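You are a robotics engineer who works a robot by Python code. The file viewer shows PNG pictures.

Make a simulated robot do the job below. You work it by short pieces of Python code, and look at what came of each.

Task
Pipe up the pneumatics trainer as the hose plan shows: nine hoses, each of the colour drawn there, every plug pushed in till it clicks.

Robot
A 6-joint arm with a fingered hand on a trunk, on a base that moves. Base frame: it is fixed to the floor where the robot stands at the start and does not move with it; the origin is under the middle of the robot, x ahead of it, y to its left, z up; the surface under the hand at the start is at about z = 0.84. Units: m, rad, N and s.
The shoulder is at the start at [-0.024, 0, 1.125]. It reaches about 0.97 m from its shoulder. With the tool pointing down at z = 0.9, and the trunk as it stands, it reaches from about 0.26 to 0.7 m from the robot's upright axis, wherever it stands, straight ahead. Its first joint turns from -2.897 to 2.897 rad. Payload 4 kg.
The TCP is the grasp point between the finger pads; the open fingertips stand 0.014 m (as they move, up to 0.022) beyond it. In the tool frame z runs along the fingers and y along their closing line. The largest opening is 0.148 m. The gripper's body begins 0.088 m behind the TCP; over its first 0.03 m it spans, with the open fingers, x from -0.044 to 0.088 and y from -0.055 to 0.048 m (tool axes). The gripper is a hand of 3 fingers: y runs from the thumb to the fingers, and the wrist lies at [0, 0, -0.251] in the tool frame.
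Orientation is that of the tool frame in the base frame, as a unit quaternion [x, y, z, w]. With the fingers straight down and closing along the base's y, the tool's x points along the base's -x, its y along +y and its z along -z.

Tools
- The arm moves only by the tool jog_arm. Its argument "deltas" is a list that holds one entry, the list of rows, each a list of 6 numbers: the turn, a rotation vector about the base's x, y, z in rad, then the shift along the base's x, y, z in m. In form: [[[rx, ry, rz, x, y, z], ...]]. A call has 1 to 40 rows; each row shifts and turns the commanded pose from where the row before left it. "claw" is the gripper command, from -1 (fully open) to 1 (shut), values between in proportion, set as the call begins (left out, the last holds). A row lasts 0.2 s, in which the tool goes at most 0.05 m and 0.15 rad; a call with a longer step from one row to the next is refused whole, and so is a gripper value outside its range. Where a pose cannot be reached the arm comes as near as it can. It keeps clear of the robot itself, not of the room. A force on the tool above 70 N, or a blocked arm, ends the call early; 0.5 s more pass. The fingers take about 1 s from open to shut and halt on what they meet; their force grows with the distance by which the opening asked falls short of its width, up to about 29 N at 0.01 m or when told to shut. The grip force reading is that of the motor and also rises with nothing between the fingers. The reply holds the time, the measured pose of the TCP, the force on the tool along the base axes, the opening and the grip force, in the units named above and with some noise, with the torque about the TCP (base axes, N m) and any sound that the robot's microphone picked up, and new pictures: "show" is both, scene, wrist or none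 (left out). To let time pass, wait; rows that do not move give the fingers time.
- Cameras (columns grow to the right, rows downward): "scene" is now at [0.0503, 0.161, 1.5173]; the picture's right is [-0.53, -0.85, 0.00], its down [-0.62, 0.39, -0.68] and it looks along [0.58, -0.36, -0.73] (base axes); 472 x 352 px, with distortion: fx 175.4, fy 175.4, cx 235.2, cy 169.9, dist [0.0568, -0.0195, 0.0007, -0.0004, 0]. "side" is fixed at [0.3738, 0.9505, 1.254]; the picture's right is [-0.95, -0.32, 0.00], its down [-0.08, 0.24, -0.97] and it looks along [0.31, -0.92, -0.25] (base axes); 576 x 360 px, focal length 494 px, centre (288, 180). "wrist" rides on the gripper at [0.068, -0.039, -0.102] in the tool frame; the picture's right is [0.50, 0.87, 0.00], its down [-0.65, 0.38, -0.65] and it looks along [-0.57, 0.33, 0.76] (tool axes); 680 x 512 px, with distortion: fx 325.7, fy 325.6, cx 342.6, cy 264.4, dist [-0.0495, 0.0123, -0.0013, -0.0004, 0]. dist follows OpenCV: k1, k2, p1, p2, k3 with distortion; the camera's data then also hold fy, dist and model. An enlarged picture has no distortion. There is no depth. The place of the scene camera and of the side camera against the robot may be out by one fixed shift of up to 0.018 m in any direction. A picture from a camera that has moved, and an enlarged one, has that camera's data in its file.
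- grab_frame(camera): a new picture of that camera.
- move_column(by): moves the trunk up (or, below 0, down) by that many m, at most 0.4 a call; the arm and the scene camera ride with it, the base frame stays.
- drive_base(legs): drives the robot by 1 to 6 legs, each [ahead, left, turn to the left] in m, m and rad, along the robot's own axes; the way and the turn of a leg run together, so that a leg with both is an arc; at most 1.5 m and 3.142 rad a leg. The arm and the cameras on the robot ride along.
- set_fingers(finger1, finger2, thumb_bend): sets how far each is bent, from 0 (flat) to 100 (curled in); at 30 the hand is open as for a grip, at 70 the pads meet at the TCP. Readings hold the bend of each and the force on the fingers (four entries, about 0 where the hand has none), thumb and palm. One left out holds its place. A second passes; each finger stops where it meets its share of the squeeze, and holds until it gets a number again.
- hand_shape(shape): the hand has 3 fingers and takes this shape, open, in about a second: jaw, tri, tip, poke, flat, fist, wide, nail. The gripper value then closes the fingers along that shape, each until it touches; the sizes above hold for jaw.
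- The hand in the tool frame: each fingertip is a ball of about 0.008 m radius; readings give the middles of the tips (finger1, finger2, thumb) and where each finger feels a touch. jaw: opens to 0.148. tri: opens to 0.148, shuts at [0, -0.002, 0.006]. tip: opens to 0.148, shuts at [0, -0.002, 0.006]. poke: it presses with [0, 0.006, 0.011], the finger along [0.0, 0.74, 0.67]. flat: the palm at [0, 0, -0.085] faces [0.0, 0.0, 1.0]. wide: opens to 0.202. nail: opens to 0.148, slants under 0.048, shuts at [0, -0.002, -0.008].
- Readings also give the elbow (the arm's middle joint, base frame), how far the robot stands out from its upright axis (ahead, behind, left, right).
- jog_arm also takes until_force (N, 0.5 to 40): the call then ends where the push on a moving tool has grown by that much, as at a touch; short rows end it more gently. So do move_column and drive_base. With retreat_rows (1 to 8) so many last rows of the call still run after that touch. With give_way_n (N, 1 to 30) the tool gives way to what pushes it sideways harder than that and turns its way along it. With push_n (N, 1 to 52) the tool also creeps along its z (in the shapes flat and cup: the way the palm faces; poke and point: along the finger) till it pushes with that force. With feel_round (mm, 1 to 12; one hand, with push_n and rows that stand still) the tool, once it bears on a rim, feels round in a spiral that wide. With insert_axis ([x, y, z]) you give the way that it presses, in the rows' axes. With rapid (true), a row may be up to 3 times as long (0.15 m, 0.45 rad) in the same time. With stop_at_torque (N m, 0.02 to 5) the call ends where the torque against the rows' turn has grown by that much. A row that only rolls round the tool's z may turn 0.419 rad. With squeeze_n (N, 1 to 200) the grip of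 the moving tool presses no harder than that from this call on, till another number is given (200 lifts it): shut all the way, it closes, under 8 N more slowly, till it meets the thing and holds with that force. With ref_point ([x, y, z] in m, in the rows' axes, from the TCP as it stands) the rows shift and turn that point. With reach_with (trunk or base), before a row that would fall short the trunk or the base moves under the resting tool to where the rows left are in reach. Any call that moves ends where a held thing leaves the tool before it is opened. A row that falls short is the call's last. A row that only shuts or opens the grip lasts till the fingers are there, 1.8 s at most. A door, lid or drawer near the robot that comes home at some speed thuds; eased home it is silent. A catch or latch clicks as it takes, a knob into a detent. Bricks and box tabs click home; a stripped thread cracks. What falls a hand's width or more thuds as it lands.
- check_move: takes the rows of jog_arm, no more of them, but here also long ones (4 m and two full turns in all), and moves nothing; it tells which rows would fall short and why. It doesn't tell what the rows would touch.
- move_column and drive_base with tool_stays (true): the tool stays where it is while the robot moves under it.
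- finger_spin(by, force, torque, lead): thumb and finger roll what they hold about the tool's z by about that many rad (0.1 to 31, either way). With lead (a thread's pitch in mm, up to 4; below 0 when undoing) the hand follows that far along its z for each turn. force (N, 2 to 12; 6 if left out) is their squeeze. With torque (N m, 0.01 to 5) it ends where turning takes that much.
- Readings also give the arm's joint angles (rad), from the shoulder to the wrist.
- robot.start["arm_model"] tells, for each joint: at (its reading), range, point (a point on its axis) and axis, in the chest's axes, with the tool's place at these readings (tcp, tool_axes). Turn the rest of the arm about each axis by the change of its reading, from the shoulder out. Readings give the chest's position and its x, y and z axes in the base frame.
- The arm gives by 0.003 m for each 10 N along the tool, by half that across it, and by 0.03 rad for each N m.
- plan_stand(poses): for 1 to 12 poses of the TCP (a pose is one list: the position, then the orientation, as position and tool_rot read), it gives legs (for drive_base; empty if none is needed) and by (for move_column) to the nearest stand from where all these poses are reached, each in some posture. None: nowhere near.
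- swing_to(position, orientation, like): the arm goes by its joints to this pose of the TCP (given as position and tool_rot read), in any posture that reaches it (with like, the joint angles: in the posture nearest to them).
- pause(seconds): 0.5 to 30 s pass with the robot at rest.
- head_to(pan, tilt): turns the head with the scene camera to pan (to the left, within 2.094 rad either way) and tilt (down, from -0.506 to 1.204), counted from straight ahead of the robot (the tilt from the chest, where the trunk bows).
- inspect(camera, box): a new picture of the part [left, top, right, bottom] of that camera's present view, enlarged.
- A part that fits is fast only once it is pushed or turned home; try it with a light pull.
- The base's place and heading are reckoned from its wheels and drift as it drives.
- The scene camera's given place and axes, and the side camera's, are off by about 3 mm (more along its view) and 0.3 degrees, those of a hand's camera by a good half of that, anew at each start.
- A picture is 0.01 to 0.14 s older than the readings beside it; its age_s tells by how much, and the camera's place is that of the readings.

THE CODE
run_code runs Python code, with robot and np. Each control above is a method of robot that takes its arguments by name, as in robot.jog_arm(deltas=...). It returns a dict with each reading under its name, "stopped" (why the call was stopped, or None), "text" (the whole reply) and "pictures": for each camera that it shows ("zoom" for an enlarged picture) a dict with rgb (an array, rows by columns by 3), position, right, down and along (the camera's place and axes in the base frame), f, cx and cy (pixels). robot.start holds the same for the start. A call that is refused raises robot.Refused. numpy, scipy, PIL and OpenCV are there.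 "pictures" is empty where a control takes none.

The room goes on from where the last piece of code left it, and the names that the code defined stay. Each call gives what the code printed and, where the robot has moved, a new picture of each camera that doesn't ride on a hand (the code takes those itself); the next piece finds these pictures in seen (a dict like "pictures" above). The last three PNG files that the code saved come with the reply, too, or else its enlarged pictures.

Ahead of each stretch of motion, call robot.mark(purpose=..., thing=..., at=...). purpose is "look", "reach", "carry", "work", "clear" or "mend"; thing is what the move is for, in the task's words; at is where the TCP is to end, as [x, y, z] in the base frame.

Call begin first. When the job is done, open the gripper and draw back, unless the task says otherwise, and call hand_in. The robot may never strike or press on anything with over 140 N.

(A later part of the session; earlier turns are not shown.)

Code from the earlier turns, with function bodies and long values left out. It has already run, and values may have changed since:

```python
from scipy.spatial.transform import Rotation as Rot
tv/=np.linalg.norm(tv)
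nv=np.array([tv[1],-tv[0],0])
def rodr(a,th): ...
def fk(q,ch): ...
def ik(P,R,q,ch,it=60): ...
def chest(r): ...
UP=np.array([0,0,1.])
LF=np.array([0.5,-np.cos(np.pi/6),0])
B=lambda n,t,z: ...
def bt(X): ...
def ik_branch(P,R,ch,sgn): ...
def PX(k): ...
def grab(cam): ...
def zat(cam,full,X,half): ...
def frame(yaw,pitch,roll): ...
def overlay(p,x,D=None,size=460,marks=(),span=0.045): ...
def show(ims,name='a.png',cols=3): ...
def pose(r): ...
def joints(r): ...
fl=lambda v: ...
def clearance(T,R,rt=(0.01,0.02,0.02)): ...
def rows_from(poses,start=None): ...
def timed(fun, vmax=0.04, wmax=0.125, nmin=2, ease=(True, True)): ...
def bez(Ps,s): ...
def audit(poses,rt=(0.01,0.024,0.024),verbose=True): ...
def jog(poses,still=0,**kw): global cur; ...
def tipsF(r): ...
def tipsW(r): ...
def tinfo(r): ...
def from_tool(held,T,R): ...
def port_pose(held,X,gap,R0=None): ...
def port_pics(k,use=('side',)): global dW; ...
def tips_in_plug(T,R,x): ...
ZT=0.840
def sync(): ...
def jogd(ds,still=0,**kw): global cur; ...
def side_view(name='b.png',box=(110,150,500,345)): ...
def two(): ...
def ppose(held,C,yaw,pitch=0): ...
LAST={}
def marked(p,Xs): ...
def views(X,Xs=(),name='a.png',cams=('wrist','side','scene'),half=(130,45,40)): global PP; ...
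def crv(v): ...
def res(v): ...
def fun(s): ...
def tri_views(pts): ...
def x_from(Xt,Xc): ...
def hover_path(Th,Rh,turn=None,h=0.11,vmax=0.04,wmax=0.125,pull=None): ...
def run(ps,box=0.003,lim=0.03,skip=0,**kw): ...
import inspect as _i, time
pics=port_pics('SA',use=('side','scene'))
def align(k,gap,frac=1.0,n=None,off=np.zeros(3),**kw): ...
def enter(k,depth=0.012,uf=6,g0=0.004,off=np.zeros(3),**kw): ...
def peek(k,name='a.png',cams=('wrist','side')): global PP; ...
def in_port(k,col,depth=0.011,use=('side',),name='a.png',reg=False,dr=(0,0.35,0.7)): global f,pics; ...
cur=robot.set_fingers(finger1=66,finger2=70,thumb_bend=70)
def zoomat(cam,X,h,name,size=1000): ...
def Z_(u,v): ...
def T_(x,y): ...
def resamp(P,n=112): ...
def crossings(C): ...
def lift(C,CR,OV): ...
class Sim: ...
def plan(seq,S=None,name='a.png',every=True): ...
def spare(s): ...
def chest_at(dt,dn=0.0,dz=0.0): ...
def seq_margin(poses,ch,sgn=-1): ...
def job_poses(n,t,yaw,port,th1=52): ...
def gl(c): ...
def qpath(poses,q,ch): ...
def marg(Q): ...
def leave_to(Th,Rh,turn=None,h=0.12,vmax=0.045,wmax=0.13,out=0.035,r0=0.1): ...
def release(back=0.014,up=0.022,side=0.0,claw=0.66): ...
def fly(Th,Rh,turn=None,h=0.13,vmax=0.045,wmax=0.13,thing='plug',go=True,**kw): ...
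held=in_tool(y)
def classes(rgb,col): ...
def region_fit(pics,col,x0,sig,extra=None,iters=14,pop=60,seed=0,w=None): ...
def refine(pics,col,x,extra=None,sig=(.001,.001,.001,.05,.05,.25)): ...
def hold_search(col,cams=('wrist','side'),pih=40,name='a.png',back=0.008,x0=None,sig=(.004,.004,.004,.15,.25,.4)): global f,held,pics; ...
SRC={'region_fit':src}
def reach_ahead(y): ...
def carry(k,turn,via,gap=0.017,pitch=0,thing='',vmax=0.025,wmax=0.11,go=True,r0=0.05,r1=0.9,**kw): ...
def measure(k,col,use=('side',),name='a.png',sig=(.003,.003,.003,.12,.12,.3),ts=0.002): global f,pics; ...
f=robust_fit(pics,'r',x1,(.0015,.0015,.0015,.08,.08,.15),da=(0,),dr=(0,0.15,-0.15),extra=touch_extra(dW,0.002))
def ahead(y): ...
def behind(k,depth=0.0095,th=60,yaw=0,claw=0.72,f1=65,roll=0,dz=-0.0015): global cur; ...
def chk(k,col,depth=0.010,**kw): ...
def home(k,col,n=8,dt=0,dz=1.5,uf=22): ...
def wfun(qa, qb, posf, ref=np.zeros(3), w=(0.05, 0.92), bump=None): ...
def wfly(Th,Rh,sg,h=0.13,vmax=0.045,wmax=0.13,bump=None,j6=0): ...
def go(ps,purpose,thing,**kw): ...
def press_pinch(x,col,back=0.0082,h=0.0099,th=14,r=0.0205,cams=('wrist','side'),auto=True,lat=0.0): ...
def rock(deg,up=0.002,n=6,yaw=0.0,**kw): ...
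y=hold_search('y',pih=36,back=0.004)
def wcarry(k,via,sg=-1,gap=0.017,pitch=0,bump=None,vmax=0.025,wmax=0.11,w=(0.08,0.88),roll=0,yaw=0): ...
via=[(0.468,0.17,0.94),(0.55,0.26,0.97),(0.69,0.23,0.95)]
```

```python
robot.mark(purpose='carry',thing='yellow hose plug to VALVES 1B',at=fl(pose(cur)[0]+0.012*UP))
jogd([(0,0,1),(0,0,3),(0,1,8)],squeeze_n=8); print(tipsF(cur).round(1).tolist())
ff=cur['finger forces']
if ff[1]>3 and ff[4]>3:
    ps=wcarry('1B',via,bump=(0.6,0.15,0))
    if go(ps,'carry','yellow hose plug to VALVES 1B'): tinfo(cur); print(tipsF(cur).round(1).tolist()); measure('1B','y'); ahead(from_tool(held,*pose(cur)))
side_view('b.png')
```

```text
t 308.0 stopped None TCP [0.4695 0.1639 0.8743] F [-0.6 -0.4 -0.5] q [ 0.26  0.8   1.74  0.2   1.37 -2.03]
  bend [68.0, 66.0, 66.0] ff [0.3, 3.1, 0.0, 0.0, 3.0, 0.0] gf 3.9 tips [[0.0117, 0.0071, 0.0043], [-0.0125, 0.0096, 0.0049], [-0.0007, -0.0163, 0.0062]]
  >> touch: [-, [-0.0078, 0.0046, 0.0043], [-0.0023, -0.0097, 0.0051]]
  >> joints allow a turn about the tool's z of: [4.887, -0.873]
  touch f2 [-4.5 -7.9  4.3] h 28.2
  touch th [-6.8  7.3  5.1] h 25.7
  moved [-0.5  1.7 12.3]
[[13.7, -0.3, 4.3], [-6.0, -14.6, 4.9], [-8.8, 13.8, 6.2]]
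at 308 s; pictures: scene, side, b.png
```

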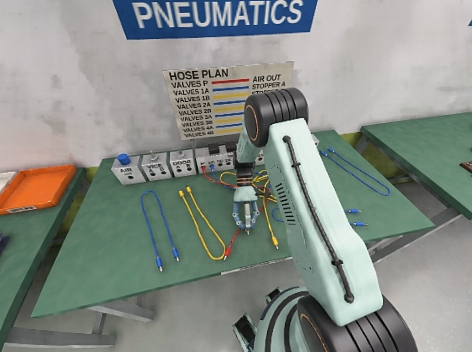

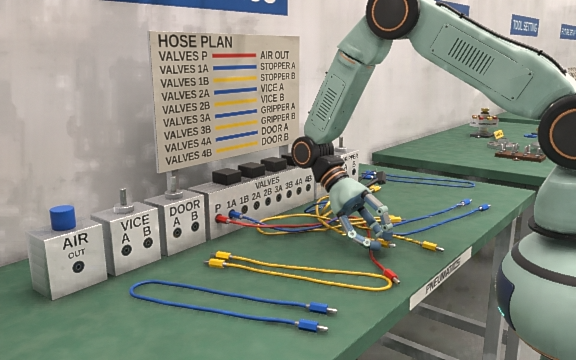

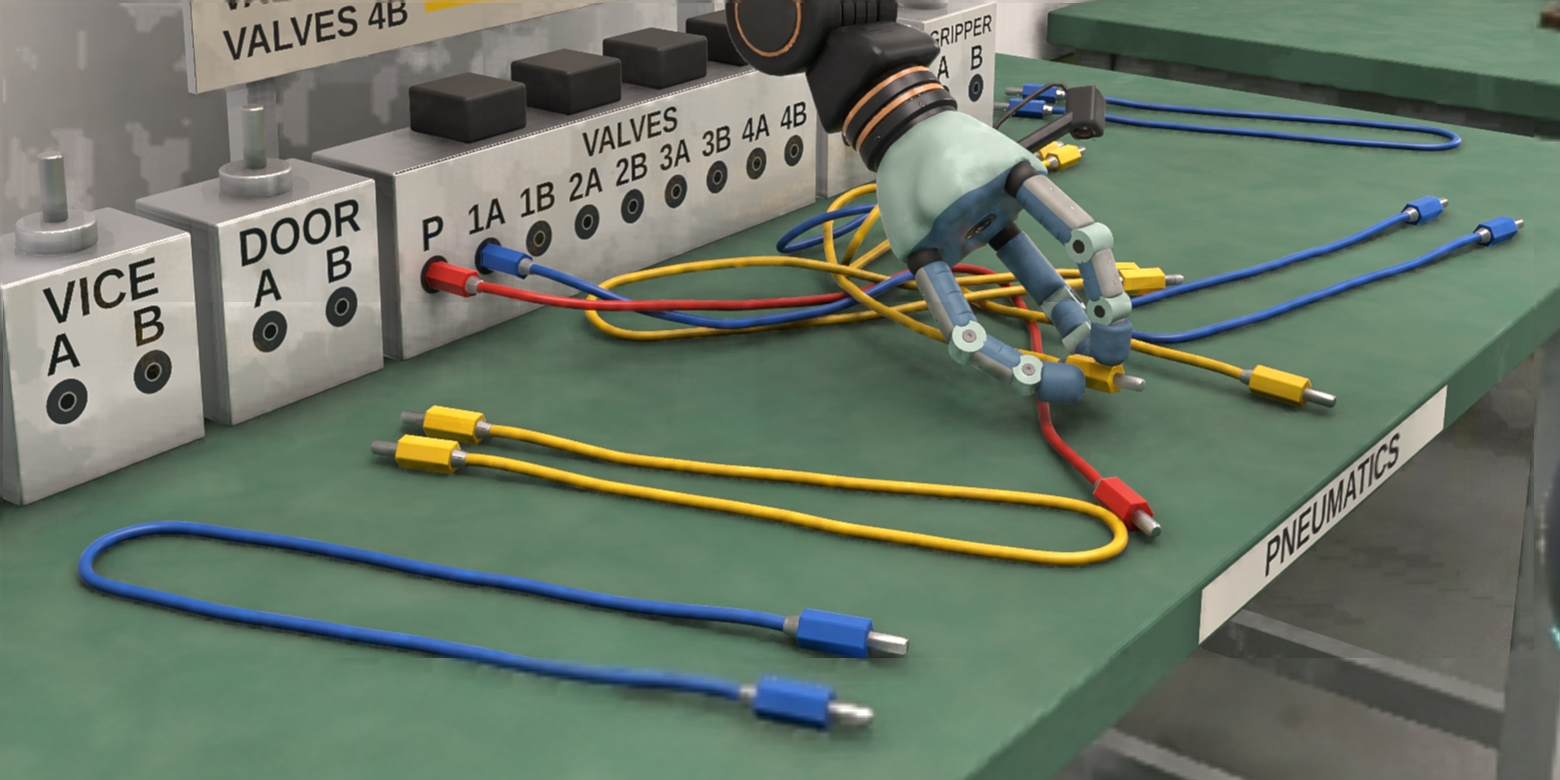

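```python
ps=wcarry('1B',via,bump=(0.6,0.15,0))
if go(ps,'carry','yellow hose plug to VALVES 1B',squeeze_n=9): tinfo(cur); print(tipsF(cur).round(1).tolist()); measure('1B','y'); ahead(from_tool(held,*pose(cur)))
side_view('b.png')
```

```text
q [ 0.26  0.8   1.74  0.2   1.38 -2.03] -> [ 0.08  0.61  2.03  0.46 -0.43  0.83] margin [0.46 3.  ] rows 33 clear [0.024 0.032]
   [0.469 0.166 0.881] [173.   5.  -6.]
   [0.483 0.18  0.91 ] [159.  -1.  -4.]
   [0.498 0.19  0.923] [142.  -5.  -2.]
   [0.516 0.199 0.932] [124.  -8.   1.]
   [0.536 0.208 0.938] [106. -11.   3.]
   [0.558 0.215 0.942] [ 88. -14.   5.]
   [0.585 0.221 0.943] [ 70. -17.   6.]
   [0.616 0.226 0.941] [ 51. -20.   4.]
   [0.652 0.228 0.934] [ 32. -21.  -1.]
   [0.694 0.226 0.92 ] [ 13. -15.  -7.]
   [0.739 0.22  0.896] [ 1. -1. -6.]
NOT RUN would fall short: row 28, 29, 30, 31, 32 (row 28: the arm can't take that pose from this posture; short by 0.006 m and 0.035 rad; another posture of the arm reaches the last pose; with reach_with the robot looks for a place from which the rows are in reach)
fingertips at the last pose, as now bent (base frame): [[0.795, -0.068, 0.899], [0.778, -0.076, 0.884], [0.786, -0.05, 0.882]]
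at 308 s; pictures: scene, side, b.png
```

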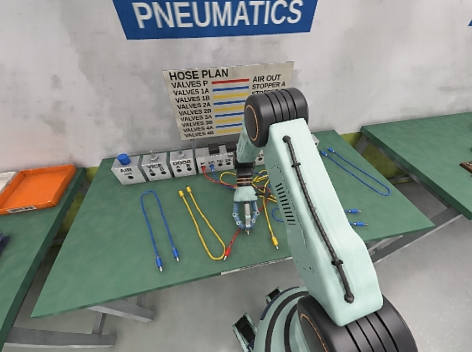

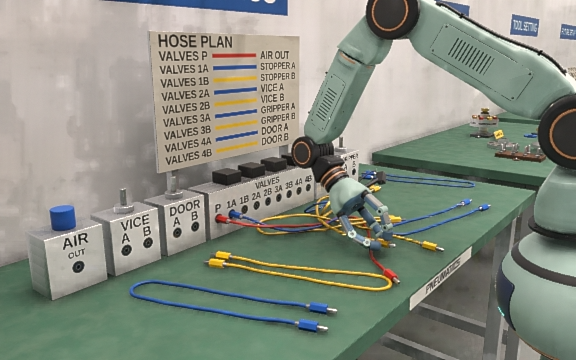

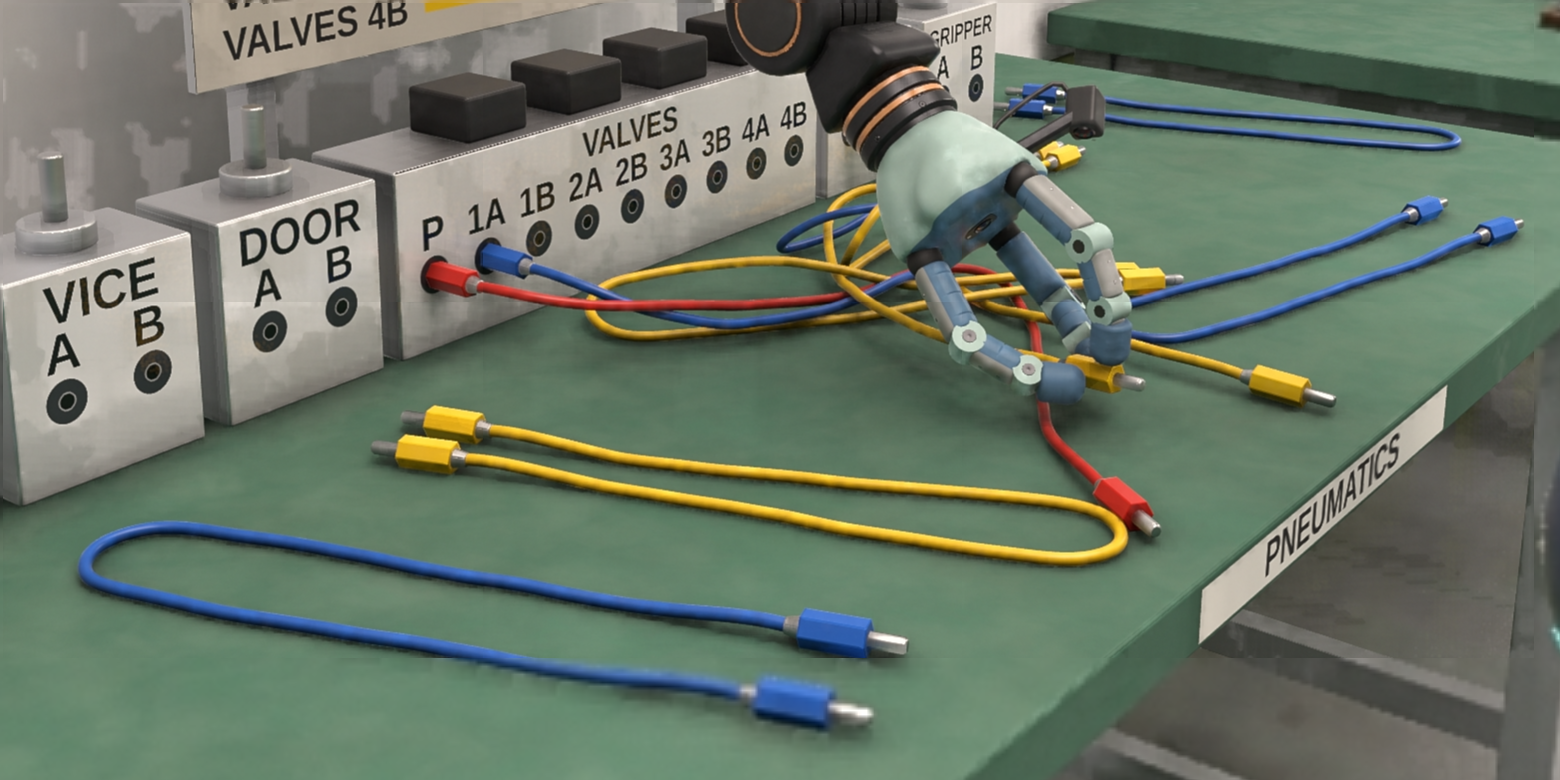

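```python
import io,contextlib
def quiet(fn,*a,**k):
    with contextlib.redirect_stdout(io.StringIO()): return fn(*a,**k)
for b in [(0.4,0.1,0),(0.2,0,0),None,(-0.2,0,0),(-0.4,0,0)]:
    ps=quiet(wcarry,'1B',via,bump=b); print(b,robot.check_move(deltas=[rows_from(ps)])['text'][:90])
```

```text
(0.4, 0.1, 0) every row is in reach
fingertips at the last pose, as now bent (base frame): [[0.795, -0.0
(0.2, 0, 0) would fall short: row 26, 27, 28, 29, 30, 31 (row 26: the arm can't take that pose from th
None would fall short: row 26 (row 26: the arm can't take that pose from this posture; short by
(-0.2, 0, 0) every row is in reach
fingertips at the last pose, as now bent (base frame): [[0.795, -0.0
(-0.4, 0, 0) every row is in reach
fingertips at the last pose, as now bent (base frame): [[0.795, -0.0
at 308 s; pictures: scene, side
```

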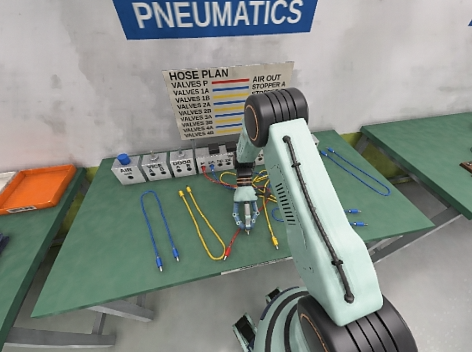

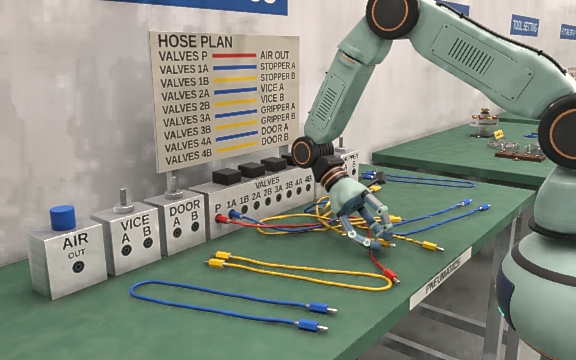

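```python
def wfun(qa,qb,posf,ref=np.zeros(3),w=(0.05,0.92),bump=None):
    # wrist joints blended, first three solved so that the tool point ref follows posf(s); joint 5 hurries through zero
    ch=chest(cur); ss=np.linspace(0,1,201); q=qa.copy(); out=[]
    for s in ss:
        u=np.clip((s-w[0])/(w[1]-w[0]),0,1); u=0.6*u+0.4*u*u*(3-2*u); q[3:]=qa[3:]+(qb[3:]-qa[3:])*u+(0 if bump is None else np.array(bump)*np.sin(np.pi*u)); P=posf(s)
        if qa[4]*qb[4]<0:
            g=lambda v:0.9*v*np.exp(-(v/0.2)**2); q[4]+=g(q[4])-g(qa[4])*(1-u)**4-g(qb[4])*u**4
        for _ in range(30):
            p,R,ax,pt=fk(q,ch); p=p+R@ref; e=P-p
            if np.linalg.norm(e)<1e-6: break
            dq=np.linalg.solve(np.cross(ax[:3],p-pt[:3]).T,e); q[:3]+=dq*min(1,0.3/np.abs(dq).max())
        out.append((P-R@ref,R,q.copy()))
    from scipy.spatial.transform import Slerp
    sl=Slerp(ss,Rot.from_matrix([o[1] for o in out])); TT=np.array([o[0] for o in out]); Q=np.array([o[2] for o in out])
    return (lambda s:(np.array([np.interp(s,ss,TT[:,i]) for i in range(3)]),sl(np.clip(s,0,1)).as_matrix())),Q
def wrows(fun,Q,vmax,wmax):
    # rows that straddle joint 5 = 0
    ss=np.linspace(0,1,len(Q)); best=None
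    for k in (1,0.97,0.94,0.91,0.88,0.85):
        S_=[]; ps=timed(lambda s:(S_.append(s),fun(s))[1],vmax=vmax*k,wmax=wmax*k); j5=np.interp(S_[-len(ps):],ss,Q[:,4]); m=np.abs(j5).min()
        if len(ps)<=40 and (best is None or m>best[0]+0.004): best=(m,ps,j5)
        if Q[0,4]*Q[-1,4]>0: break
    return best[1],best[2]
for nm in ('wfly','wcarry'):
    s_=_i.getsource(globals()[nm]).replace("ps=timed(fun,vmax=vmax,wmax=wmax)","ps,globals()['J5']=wrows(fun,Q,vmax,wmax)"); SRC[nm]=s_; exec(s_)
def passrate(ps,n=6,e=0.006):
    g=np.random.default_rng(1); ok=0
    for i in range(n):
        Q=Rot.from_rotvec(g.normal(0,e,3)*(i>0)).as_matrix(); ok+='every row' in robot.check_move(deltas=[rows_from([(T,Q@R) for T,R in ps])])['text']
    return ok
for b in [(0.4,0.1,0),None,(-0.3,0,0)]:
    ps=quiet(wcarry,'1B',via,bump=b,wmax=0.125); print(b,len(ps),J5[np.abs(J5)<0.25].round(2),passrate(ps))
```

```text
(0.4, 0.1, 0) 34 [ 0.2   0.09 -0.05 -0.18] 2
None 32 [ 0.24  0.17  0.07 -0.04 -0.15 -0.22] 3
(-0.3, 0, 0) 32 [ 0.21  0.14  0.05 -0.04 -0.14 -0.21] 4
at 308 s; pictures: scene, side
```

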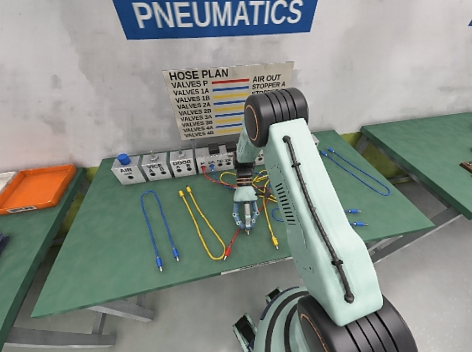

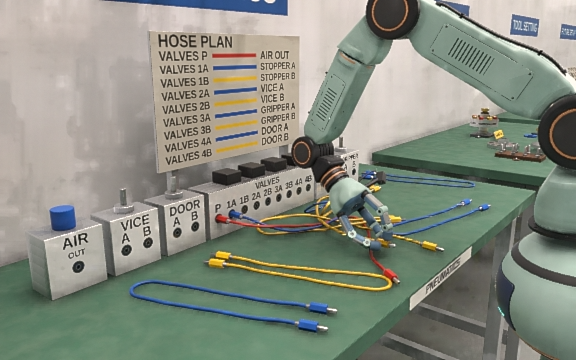

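```python
def shifted(ps,e):
    # lean the tool sideways by e near the wrist's straight position, keeping the wrist centre
    out=[]
    for (T,R),j in zip(ps,J5):
        w=np.exp(-(j/0.35)**4); Wc=T-0.251*R[:,2]; ch=chest(cur); lat=np.cross(ch[1][:,2],Wc-ch[0]); lat/=np.linalg.norm(lat); Q=rodr(np.cross(R[:,2],lat)/np.linalg.norm(np.cross(R[:,2],lat)),e*w)
        out.append((Wc+Q@(T-Wc),Q@R))
    out[-1]=ps[-1]; return out
def window(ps,es=np.arange(-0.016,0.0161,0.002)):
    r=np.array(['every row' in robot.check_move(deltas=[rows_from(shifted(ps,e))])['text'] for e in es]); print(''.join('#' if v else '.' for v in r))
    best=(0,None); i=0
    while i<len(r):
        j=i
        while j<len(r) and r[j]: j+=1
        if j-i>best[0]: best=(j-i,0.5*(es[i]+es[j-1]))
        i=j+1
    return best
for b in [(0.4,0.1,0),None,(-0.3,0,0)]:
    ps=quiet(wcarry,'1B',via,bump=b,wmax=0.125); print(b,window(ps))
```

```text
#######..........
(0.4, 0.1, 0) (7, np.float64(-0.01))
########.........
None (8, np.float64(-0.009000000000000001))
###########......
(-0.3, 0, 0) (11, np.float64(-0.006))
at 308 s; pictures: scene, side
```

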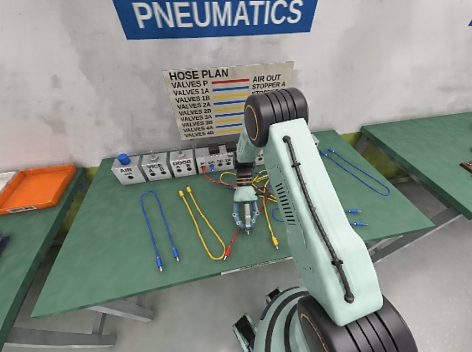

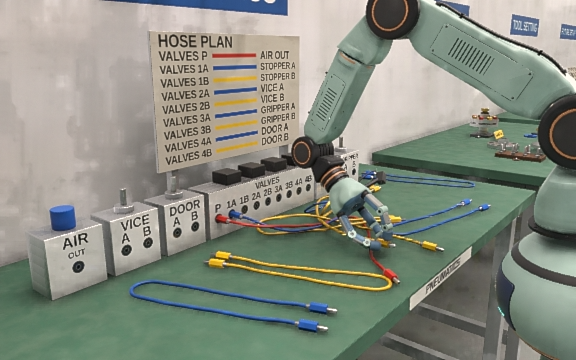

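```python
for b in [(0.4,0.1,0),(-0.3,0,0)]:
    ps=quiet(wcarry,'1B',via,bump=b,wmax=0.125); print(b,window(ps,np.arange(-0.06,0.0161,0.004)))
```

```text
.........######.....
(0.4, 0.1, 0) (6, np.float64(-0.013999999999999957))
...........######...
(-0.3, 0, 0) (6, np.float64(-0.00599999999999995))
at 308 s; pictures: scene, side
```

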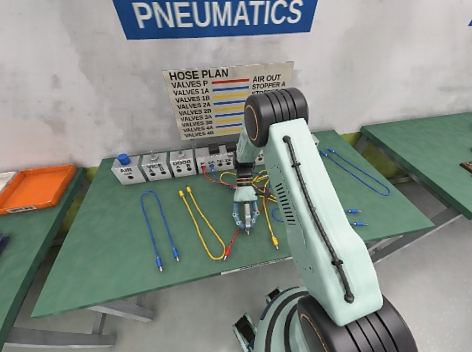

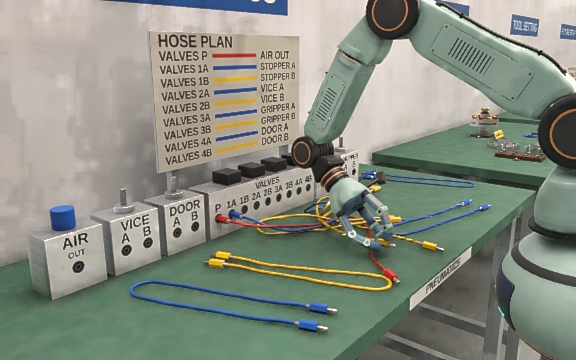

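```python
def wgo(ps,purpose,thing,split=False,**kw):
    if J5[0]*J5[-1]>0: return go(ps,purpose,thing,**kw)
    n_,e=window(ps,np.arange(-0.044,0.0441,0.004))
    if n_<4: print('NO WINDOW'); return False
    ps=shifted(ps,e); i=int(np.argmax(J5*np.sign(J5[-1])>0.22))+1
    if not split or i>=len(ps)-1: return go(ps,purpose,thing,**kw)
    robot.mark(purpose=purpose,thing=thing,at=fl(ps[-1][0])); jog(ps[:i],**kw); sync()
    if joints(cur)[4]*J5[-1]<0 or cur['stopped']: print('DID NOT TURN THROUGH'); return False
    return go(ps[i:],purpose,thing)
ps=wcarry('1B',via,bump=(0.4,0.1,0),wmax=0.125)
if wgo(ps,'carry','yellow hose plug to VALVES 1B',split=True,squeeze_n=9): tinfo(cur); print(tipsF(cur).round(1).tolist()); measure('1B','y'); ahead(from_tool(held,*pose(cur)))
side_view('b.png')
```

```text
q [ 0.26  0.8   1.74  0.2   1.38 -2.03] -> [ 0.08  0.61  2.03  0.46 -0.43  0.83] margin [0.45 3.  ] rows 34 clear [0.024 0.032]
   [0.469 0.166 0.879] [173.   6.  -6.]
   [0.483 0.18  0.91 ] [162.  -2.  -3.]
   [0.501 0.192 0.925] [145.  -8.  -1.]
   [0.521 0.202 0.934] [128. -14.   0.]
   [0.543 0.211 0.94 ] [110. -18.   1.]
   [0.568 0.218 0.943] [ 92. -21.   0.]
   [0.595 0.223 0.943] [ 73. -24.  -2.]
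   [0.625 0.227 0.939] [ 54. -24.  -5.]
   [0.66  0.227 0.932] [ 35. -22.  -7.]
   [0.692 0.226 0.92 ] [ 18. -14. -12.]
   [0.729 0.221 0.903] [ 5. -4. -8.]
   [0.759 0.218 0.885] [-0.  0. -5.]
.....######............
t 314.4 stopped None TCP [0.7124 0.2203 0.9174] F [-0.8 -0.1 -0.9] q [ 0.06  0.47  2.12  0.55 -0.29  0.56]
  bend [69.0, 67.0, 66.0] ff [0.7, 5.9, 0.0, 0.0, 6.3, 0.1] gf 6.1 tips [[0.0106, 0.0061, 0.0035], [-0.0115, 0.0081, 0.0053], [-0.0007, -0.0163, 0.0062]]
  >> touch: [[0.0113, 0.0014, 0.0116], [-0.0096, 0.0034, 0.0045], [-0.0008, -0.0096, 0.0049]]
  >> joints allow a turn about the tool's z of: [2.443, -3.491]
  miss mm [-1.2 -1.  -0.3] mrad [ 7.4 -6.8 -4.6]
t 315.7 stopped None TCP [0.7559 0.2187 0.8922] F [ 0.1 -0.1  0.5] q [ 0.07  0.6   2.03  0.47 -0.43  0.82]
  bend [68.0, 67.0, 65.0] ff [0.4, 5.2, 0.1, 0.1, 5.3, 0.0] gf 3.9 tips [[0.0121, 0.0058, 0.0048], [-0.0118, 0.008, 0.0046], [-0.0002, -0.015, 0.0051]]
  >> touch: [-, [-0.0098, 0.0028, 0.0046], [-0.0015, -0.0096, 0.0051]]
  >> joints allow a turn about the tool's z of: [2.094, -3.84]
  miss mm [-0.3  0.8 -0.1] mrad [-4.8  5.2  4.3]
  touch f2 [-7.1 -7.3  4.6] h 45.5
  touch th [-6.1  7.6  5.1] h 45.8
[[13.4, 1.0, 4.8], [-6.2, -12.8, 4.6], [-7.7, 12.9, 5.1]]
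  wrist reg [ 0.8 -0.9 -0.7] [('1A', np.float64(11.17), 50), ('1B', np.float64(11.09), 72)]
   side reg [-0.   0.  -0.1] 2
region [0.7598 0.2185 0.8853] [ 3.6 -9.6 15.9] 299
plug [0.7598 0.2192 0.8853] [ 4.4 -8.  13.6] [92, 40] 0.36
  TIP vs port mm [-17.    3.7  -3.9]
held c [-2.3  0.8  8.7] pitch-in-hand 37.1 yaw 3.7
   f2 touch in plug [-6.7 -7.8  0.5] tip [ -6.5 -13.    2.4]
   th touch in plug [-4.7  6.7 -2.5] tip [-5.3 11.6 -4.9]
room for the stem mm [np.float64(11.0), np.float64(12.7), np.float64(26.9), np.float64(42.2), np.float64(25.4), np.float64(39.2)]
at 316 s; pictures: scene, side, a.png, b.png
```

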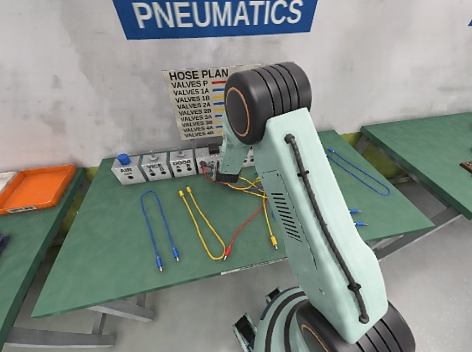

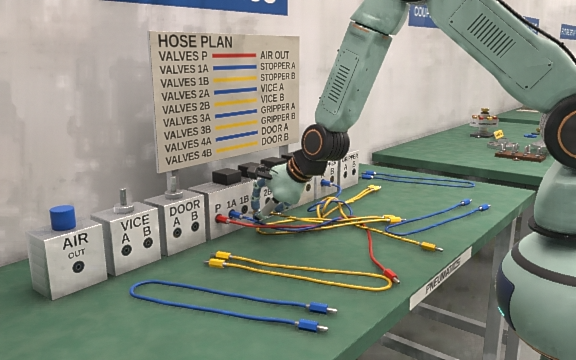

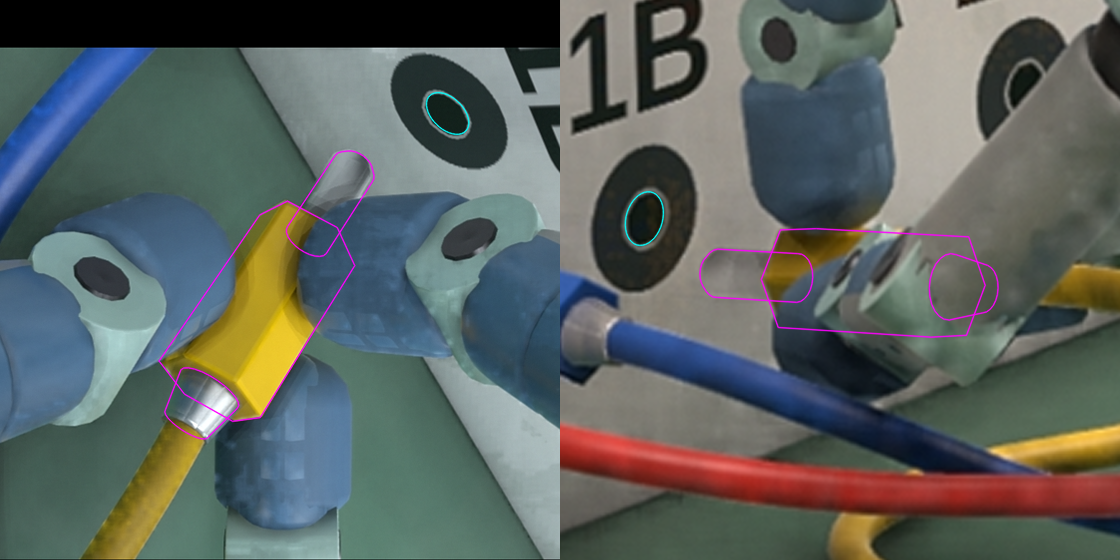

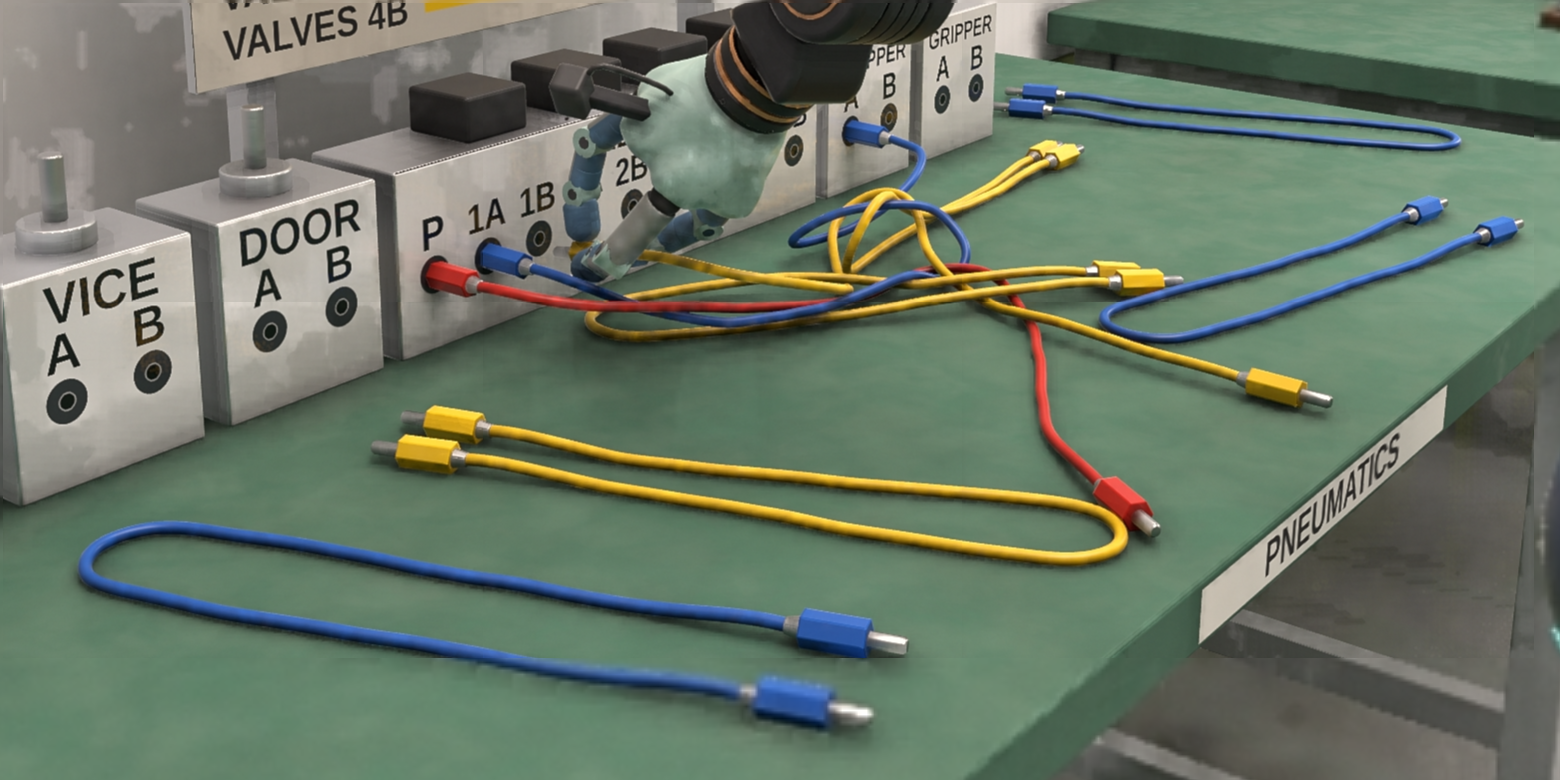

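```python
robot.mark(purpose='carry',thing='yellow hose plug to VALVES 1B',at=fl(port_pose(held,PX('1B')-dW,0.011,pose(cur)[1])[0]))
align('1B',0.011); tinfo(cur); measure('1B','y',sig=(.002,.002,.002,.08,.08,.2))
```

```text
audit {'n': 2.0, 'err': 0.0, 'lim': 0.508, 'j5': 0.54, 'dq': 0.114, 'box': 0.026, 'table': 0.029} q_end [ 0.03  0.65  2.06  0.53 -0.65  0.87]
t 316.6 stopped None TCP [0.759  0.2175 0.8934] F [-0.6 -0.3  0. ] q [ 0.03  0.65  2.06  0.52 -0.66  0.87]
  bend [69.0, 67.0, 65.0] ff [0.0, 4.0, 0.0, 0.0, 4.2, 0.0] gf 3.8 tips [[0.0112, 0.0063, 0.0033], [-0.0118, 0.008, 0.0046], [0.0003, -0.0159, 0.0053]]
  >> touch: [-, [-0.0104, 0.0022, 0.0039], [-0.0003, -0.0101, 0.0054]]
  >> joints allow a turn about the tool's z of: [2.094, -3.84]
  miss mm [-0.1 -0.8  0.6] mrad [-0.  -4.6  0.2]
  touch f2 [-7.9 -7.1  3.9] h 44.8
  touch th [-5.3  8.6  5.4] h 45.9
  wrist reg [ 1.5  1.3 -0.9] [('1A', np.float64(11.24), 49), ('1B', np.float64(11.17), 72)]
   side reg [-0.   0.  -0.1] 2
region [0.7647 0.2173 0.8858] [-1.5 -1.5 25.2] 377
plug [0.7648 0.2176 0.8855] [ 0.1 -0.9 13.6] [93, 60] 0.33
  TIP vs port mm [-11.6  -0.2   0.1]
held c [-2.4  1.   8.3] pitch-in-hand 36.0 yaw 3.9
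   f2 touch in plug [-7.3 -7.8  0. ] tip [ -6.1 -13.3   2.3]
   th touch in plug [-3.5  7.5 -2.5] tip [-4.6 12.3 -5.6]
at 317 s; pictures: scene, side, a.png
```

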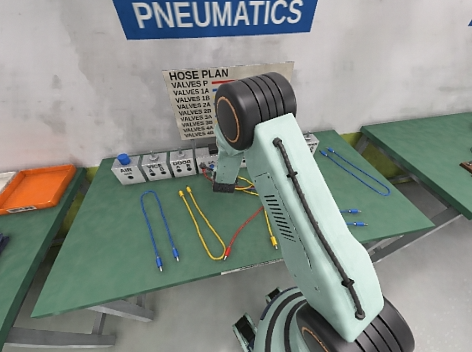

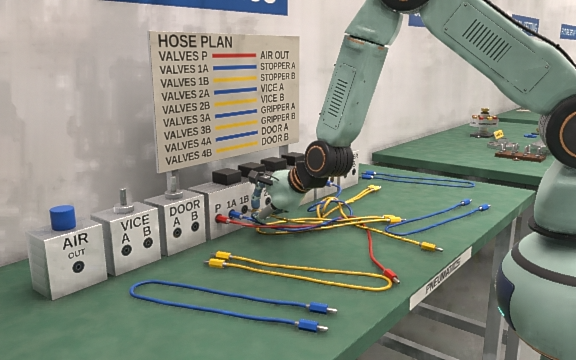

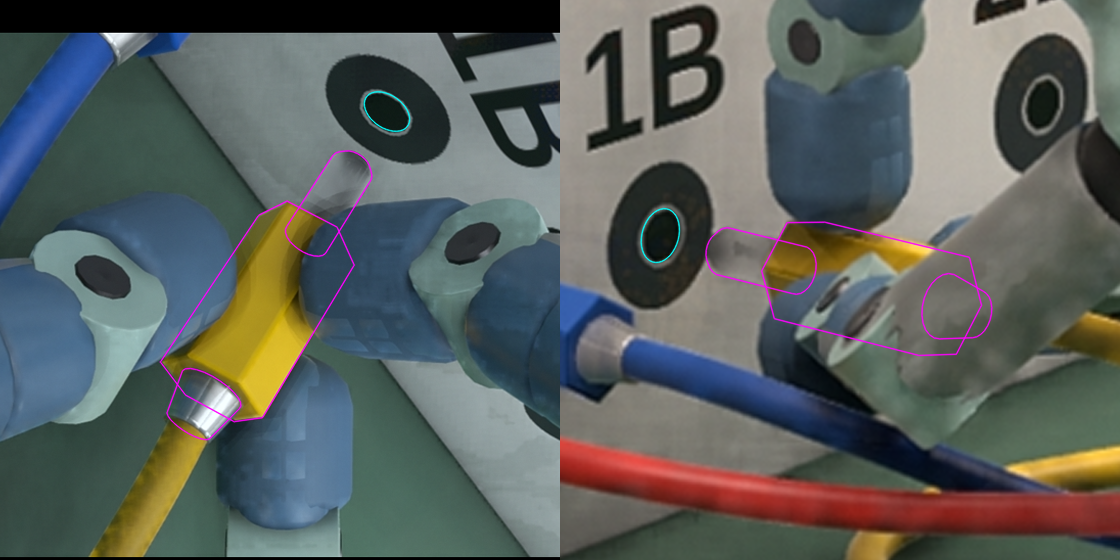

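```python
enter('1B',depth=0.011,uf=5,squeeze_n=10)
y=chk('1B','y',depth=0.010,dr=(0,0.25,0.5))
```

```text
audit {'n': 10.0, 'err': 0.0, 'lim': 0.51, 'j5': 0.64, 'dq': 0.011, 'box': 0.005, 'table': 0.029} q_end [ 0.04  0.68  2.    0.53 -0.64  0.85]
t 319.4 stopped stopped in row 10: the force on the tool changed by as much as was asked; the commanded pose now lies on the row's line, as far along as the tool got TCP [0.7793 0.2181 0.8931] F [2.  0.2 2.3] q [ 0.04  0.68  2.    0.52 -0.65  0.86]
  bend [70.0, 68.0, 66.0] ff [7.4, 7.0, 0.0, 0.0, 8.1, 0.0] gf 10.2 tips [[0.009, 0.0059, 0.0027], [-0.0086, 0.0087, 0.0047], [0.0002, -0.0137, 0.0052]]
  >> touch: [[0.009, 0.002, 0.0113], [-0.0076, 0.0041, 0.0049], [-0.002, -0.0089, 0.0053]]
  >> joints allow a turn about the tool's z of: [2.094, -3.84]
  >> stopped in row 10: the force on the tool changed by as much as was asked; the commanded pose now lies on the row's line, as far along as the tool got
  miss mm [-1.3  2.3  0.4] mrad [ 7.4 -4.3  0.2]
  touch f1 [ 8.8  2.8 11.3] h 53.7
  touch f2 [-4.5 -7.4  4.9] h 46.6
  touch th [-6.2  6.7  5.3] h 45.1
tip depth by held [8.  3.9 0.6] [[10.7, -0.6, 2.7], [-3.1, -11.8, 4.7], [-6.7, 12.0, 5.2]]
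plug [0.784  0.2202 0.8856] [-4.8 -1.  -0.1] [62, 35] 0.51
stem depth mm 7.4
[[3.6, -0.1, 13.8], [-2.7, -11.3, 1.4], [-4.8, 12.4, -1.7]]
at 319 s; pictures: scene, side, a.png
```

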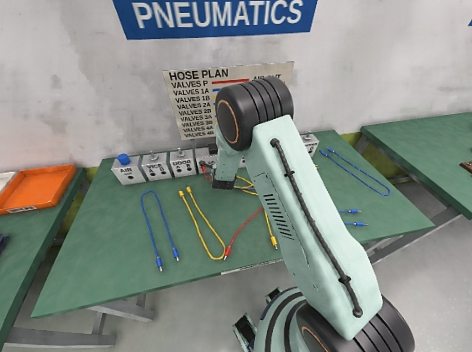

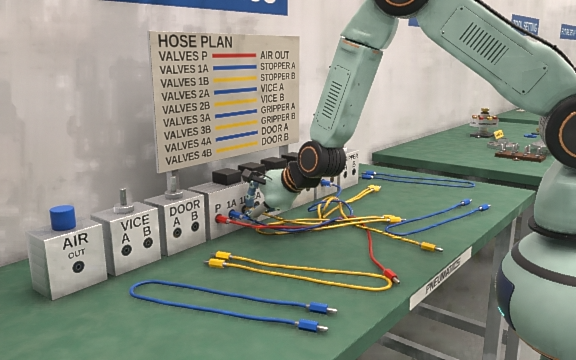

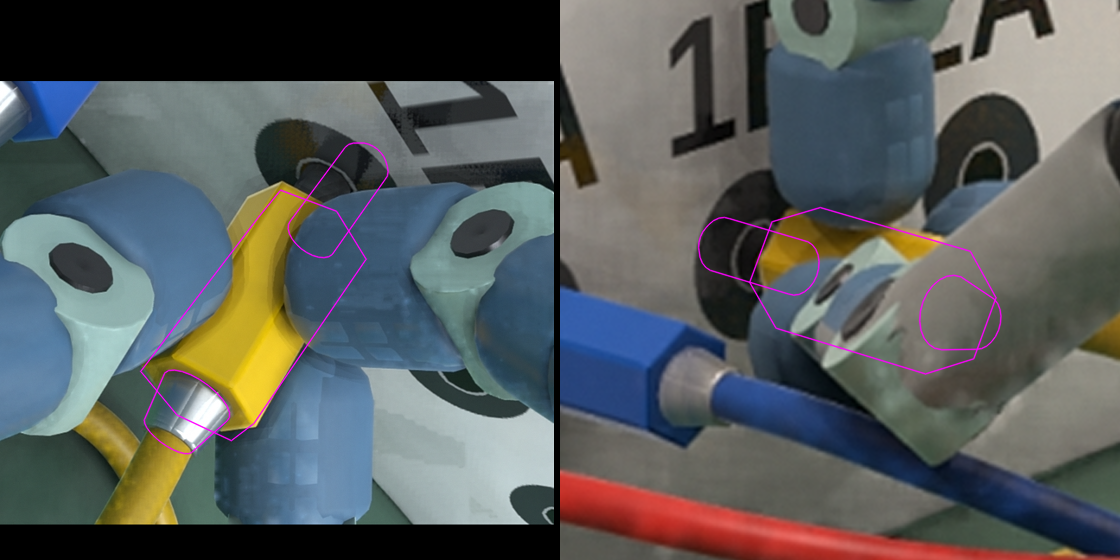

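```python
s_=_i.getsource(behind).replace("C=PX(k)-dW-(0.030-depth)*nv","C=from_tool(held,Ta,Ra)[:3]-slip*nv").replace("depth=0.0095","slip=0.001"); SRC['behind']=s_; exec(s_)
behind('1B',th=57)
def chk(k,col,depth=0.010,**kw):
    # register on the plug itself: it sits on the port's axis
    global dW,f,pics
    sync(); X=PX(k); p=zat('wrist',grab('wrist'),np.array([X-0.045*nv,X+0.005*nv]),70); q=zat('side',grab('side'),X-0.015*nv,36)
    x0=np.r_[X-(0.030-depth)*nv,0,0,0.25]; x1,s_=region_fit([p],col,x0,np.array([.002,.002,.002,.04,.04,.4]),iters=10,pop=40); f=refine([p],col,x1,sig=(.001,.001,.001,.03,.03,.25)); y=f['x']
    def ex(C,F):
        a=F[:,0]; s=((X-C)@nv)/(a@nv); d=C+s*a-X; return np.r_[d@tv/0.0003,d[2]/0.0003]
    x2,_=region_fit([q],col,np.r_[x0[:5],y[5]],np.array([.003,.001,.001,.04,.04,.1]),extra=ex,iters=8,pop=40); g=refine([q],col,x2,ex)['x']
    LAST.update(pics=[p,q],x=y.copy(),size=560,span=0.035,marks=()); show([overlay(p,y,size=560,span=0.035),overlay(q,g,size=560,span=0.035)],'a.png')
    dep=lambda v:round(((v[:3]+0.03*frame(*v[3:])[:,0]-X)@nv)*1e3,1)
    print('depth wrist',dep(y),'side',dep(g),'tips in plug',tips_in_plug(*pose(cur),np.r_[y[:5],0]).round(1).tolist(),'tilt',np.degrees(y[3:5]).round(1)); return y
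y=chk('1B','y')
```

```text
audit {'n': 5.0, 'err': 0.0, 'lim': 0.457, 'j5': 0.651, 'dq': 0.05, 'box': 0.009, 'table': 0.029} q_end [ 0.04  0.67  2.11  0.38 -0.78  0.95]
t 321.3 stopped None TCP [0.7546 0.2189 0.8908] F [ 0.3 -0.2 -0.1] q [ 0.04  0.67  2.11  0.39 -0.78  0.95]
  bend [65.0, 65.0, 64.0] ff [0.0, 0.0, 0.0, 0.0, 0.1, 0.1] gf 0.0 tips [[0.0138, 0.0085, 0.0059], [-0.0152, 0.0085, 0.0065], [-0.0003, -0.019, 0.0064]]
  >> joints allow a turn about the tool's z of: [1.92, -3.84]
  miss mm [ 0.6 -1.4 -1.4] mrad [-0.9  4.7 -1.7]
t 322.6 stopped None TCP [0.7542 0.219  0.8907] F [-0.8 -0.9  0. ] q [ 0.04  0.67  2.11  0.39 -0.78  0.95]
  bend [65.0, 68.0, 70.0] ff [0.0, 0.0, 0.0, 0.0, 0.1, 0.0] gf 0.0 tips [[0.0152, 0.0089, 0.0064], [-0.0098, 0.0054, 0.0071], [-0.0005, -0.0109, 0.0062]]
  >> mean force: [-0.28, -0.09, 0.09]
depth wrist 8.8 side 8.1 tips in plug [[-16.1, 1.9, 19.8], [-28.5, -7.5, -0.1], [-29.1, 11.3, 0.3]] tilt [0.5 4.4]
at 323 s; pictures: scene, side, a.png
```

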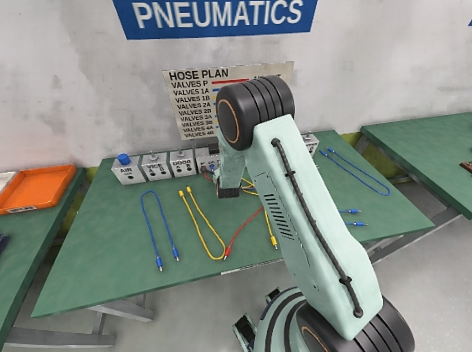

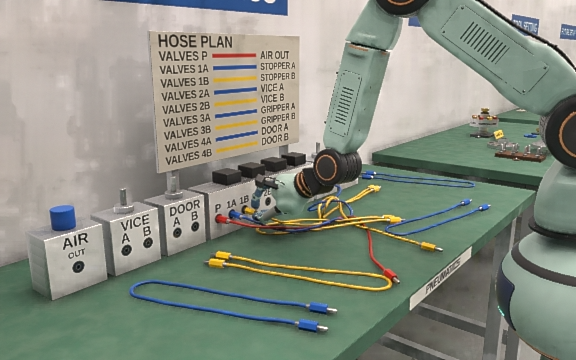

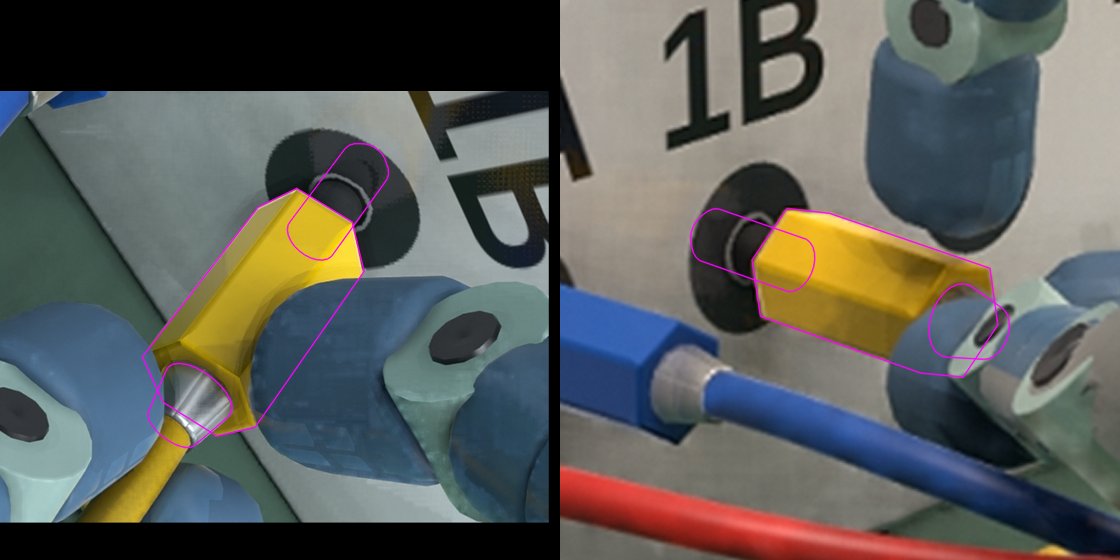

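```python
def home(k,col,y,dz=1.2,uf=22,extra=4.8):
    tp=tips_in_plug(*pose(cur),np.r_[y[:5],0])[1:].mean(0); dep=((y[:3]+0.03*frame(*y[3:])[:,0]-PX(k))@nv)*1e3
    L=(-19.4-tp[0])+(16-dep)+extra; dt=-tp[1]; dz=dz-tp[2]*0.7; n=int(np.ceil((L-3)/2.2)); print('push',round(L,1),'side',round(dt,1),'up',round(dz,1))
    robot.mark(purpose='work',thing='push the plug home in '+k,at=fl(pose(cur)[0]+(L-4.8)*1e-3*nv))
    jogd([(1,dt*0.6,dz*0.6),(2,dt*0.4,dz*0.4)]+[((L-3)/n,0,0)]*n,until_force=uf,squeeze_n=14); print(tipsF(cur).round(1).tolist())
    return chk(k,col,depth=0.015)
y=home('1B','y',y)
```

```text
push 21.4 side -1.9 up 1.1
t 325.4 stopped None TCP [0.7691 0.219  0.8913] F [-15.6   1.6   0.4] q [ 0.06  0.68  2.06  0.38 -0.73  0.93]
  bend [65.0, 68.0, 70.0] ff [0.1, 3.0, 0.0, 0.1, 3.9, 0.0] gf 3.8 tips [[0.0152, 0.0089, 0.0064], [-0.0091, 0.0068, 0.0072], [-0.0006, -0.0083, 0.0064]]
  >> touch: [-, [-0.005, 0.0069, 0.0113], [0.0021, -0.0044, 0.0112]]
  >> joints allow a turn about the tool's z of: [2.094, -3.84]
  >> heard: snap
  touch f2 [-0.9 -8.5 11.3] h 44.3
  touch th [-0.4  4.9 11.2] h 44.7
  moved [15.4 -0.3 -0.8]
[[17.6, -0.1, 6.4], [-4.5, -10.4, 7.2], [-4.7, 6.9, 6.4]]
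depth wrist 15.2 side 19.1 tips in plug [[-7.0, 0.8, 17.2], [-19.0, -9.1, -1.6], [-19.0, 8.2, -1.3]] tilt [2.5 1.3]
at 326 s; pictures: scene, side, a.png
```

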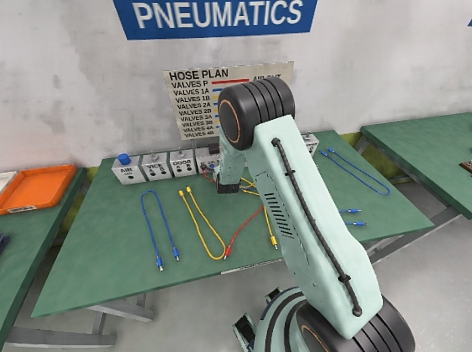

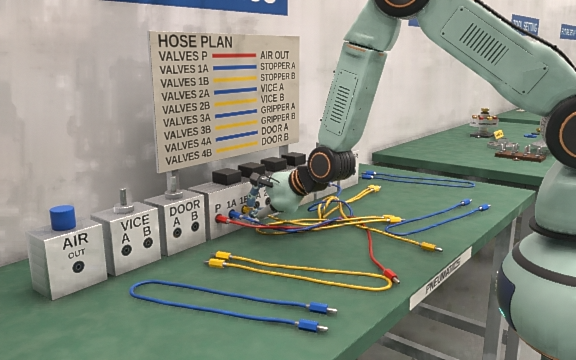

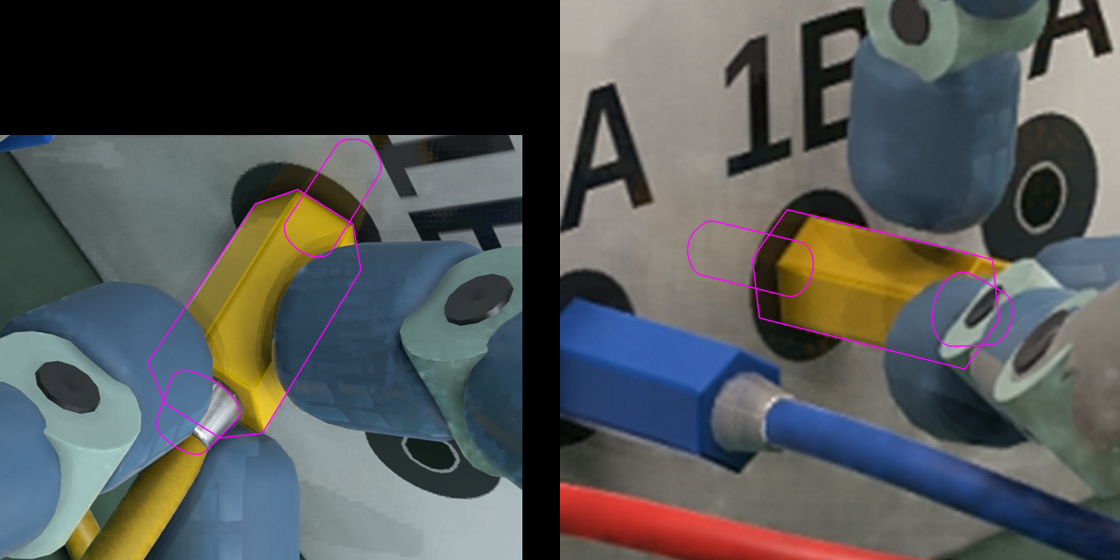

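```python
side_view('b.png')
pa=zoomat('side',B(0.555,-0.03,0.85),24,'a.png',1100)
pc=zoomat('scene',B(0.555,-0.03,0.85),24,'c.png',900)
```

```text
at 326 s; pictures: b.png, a.png, c.png
```

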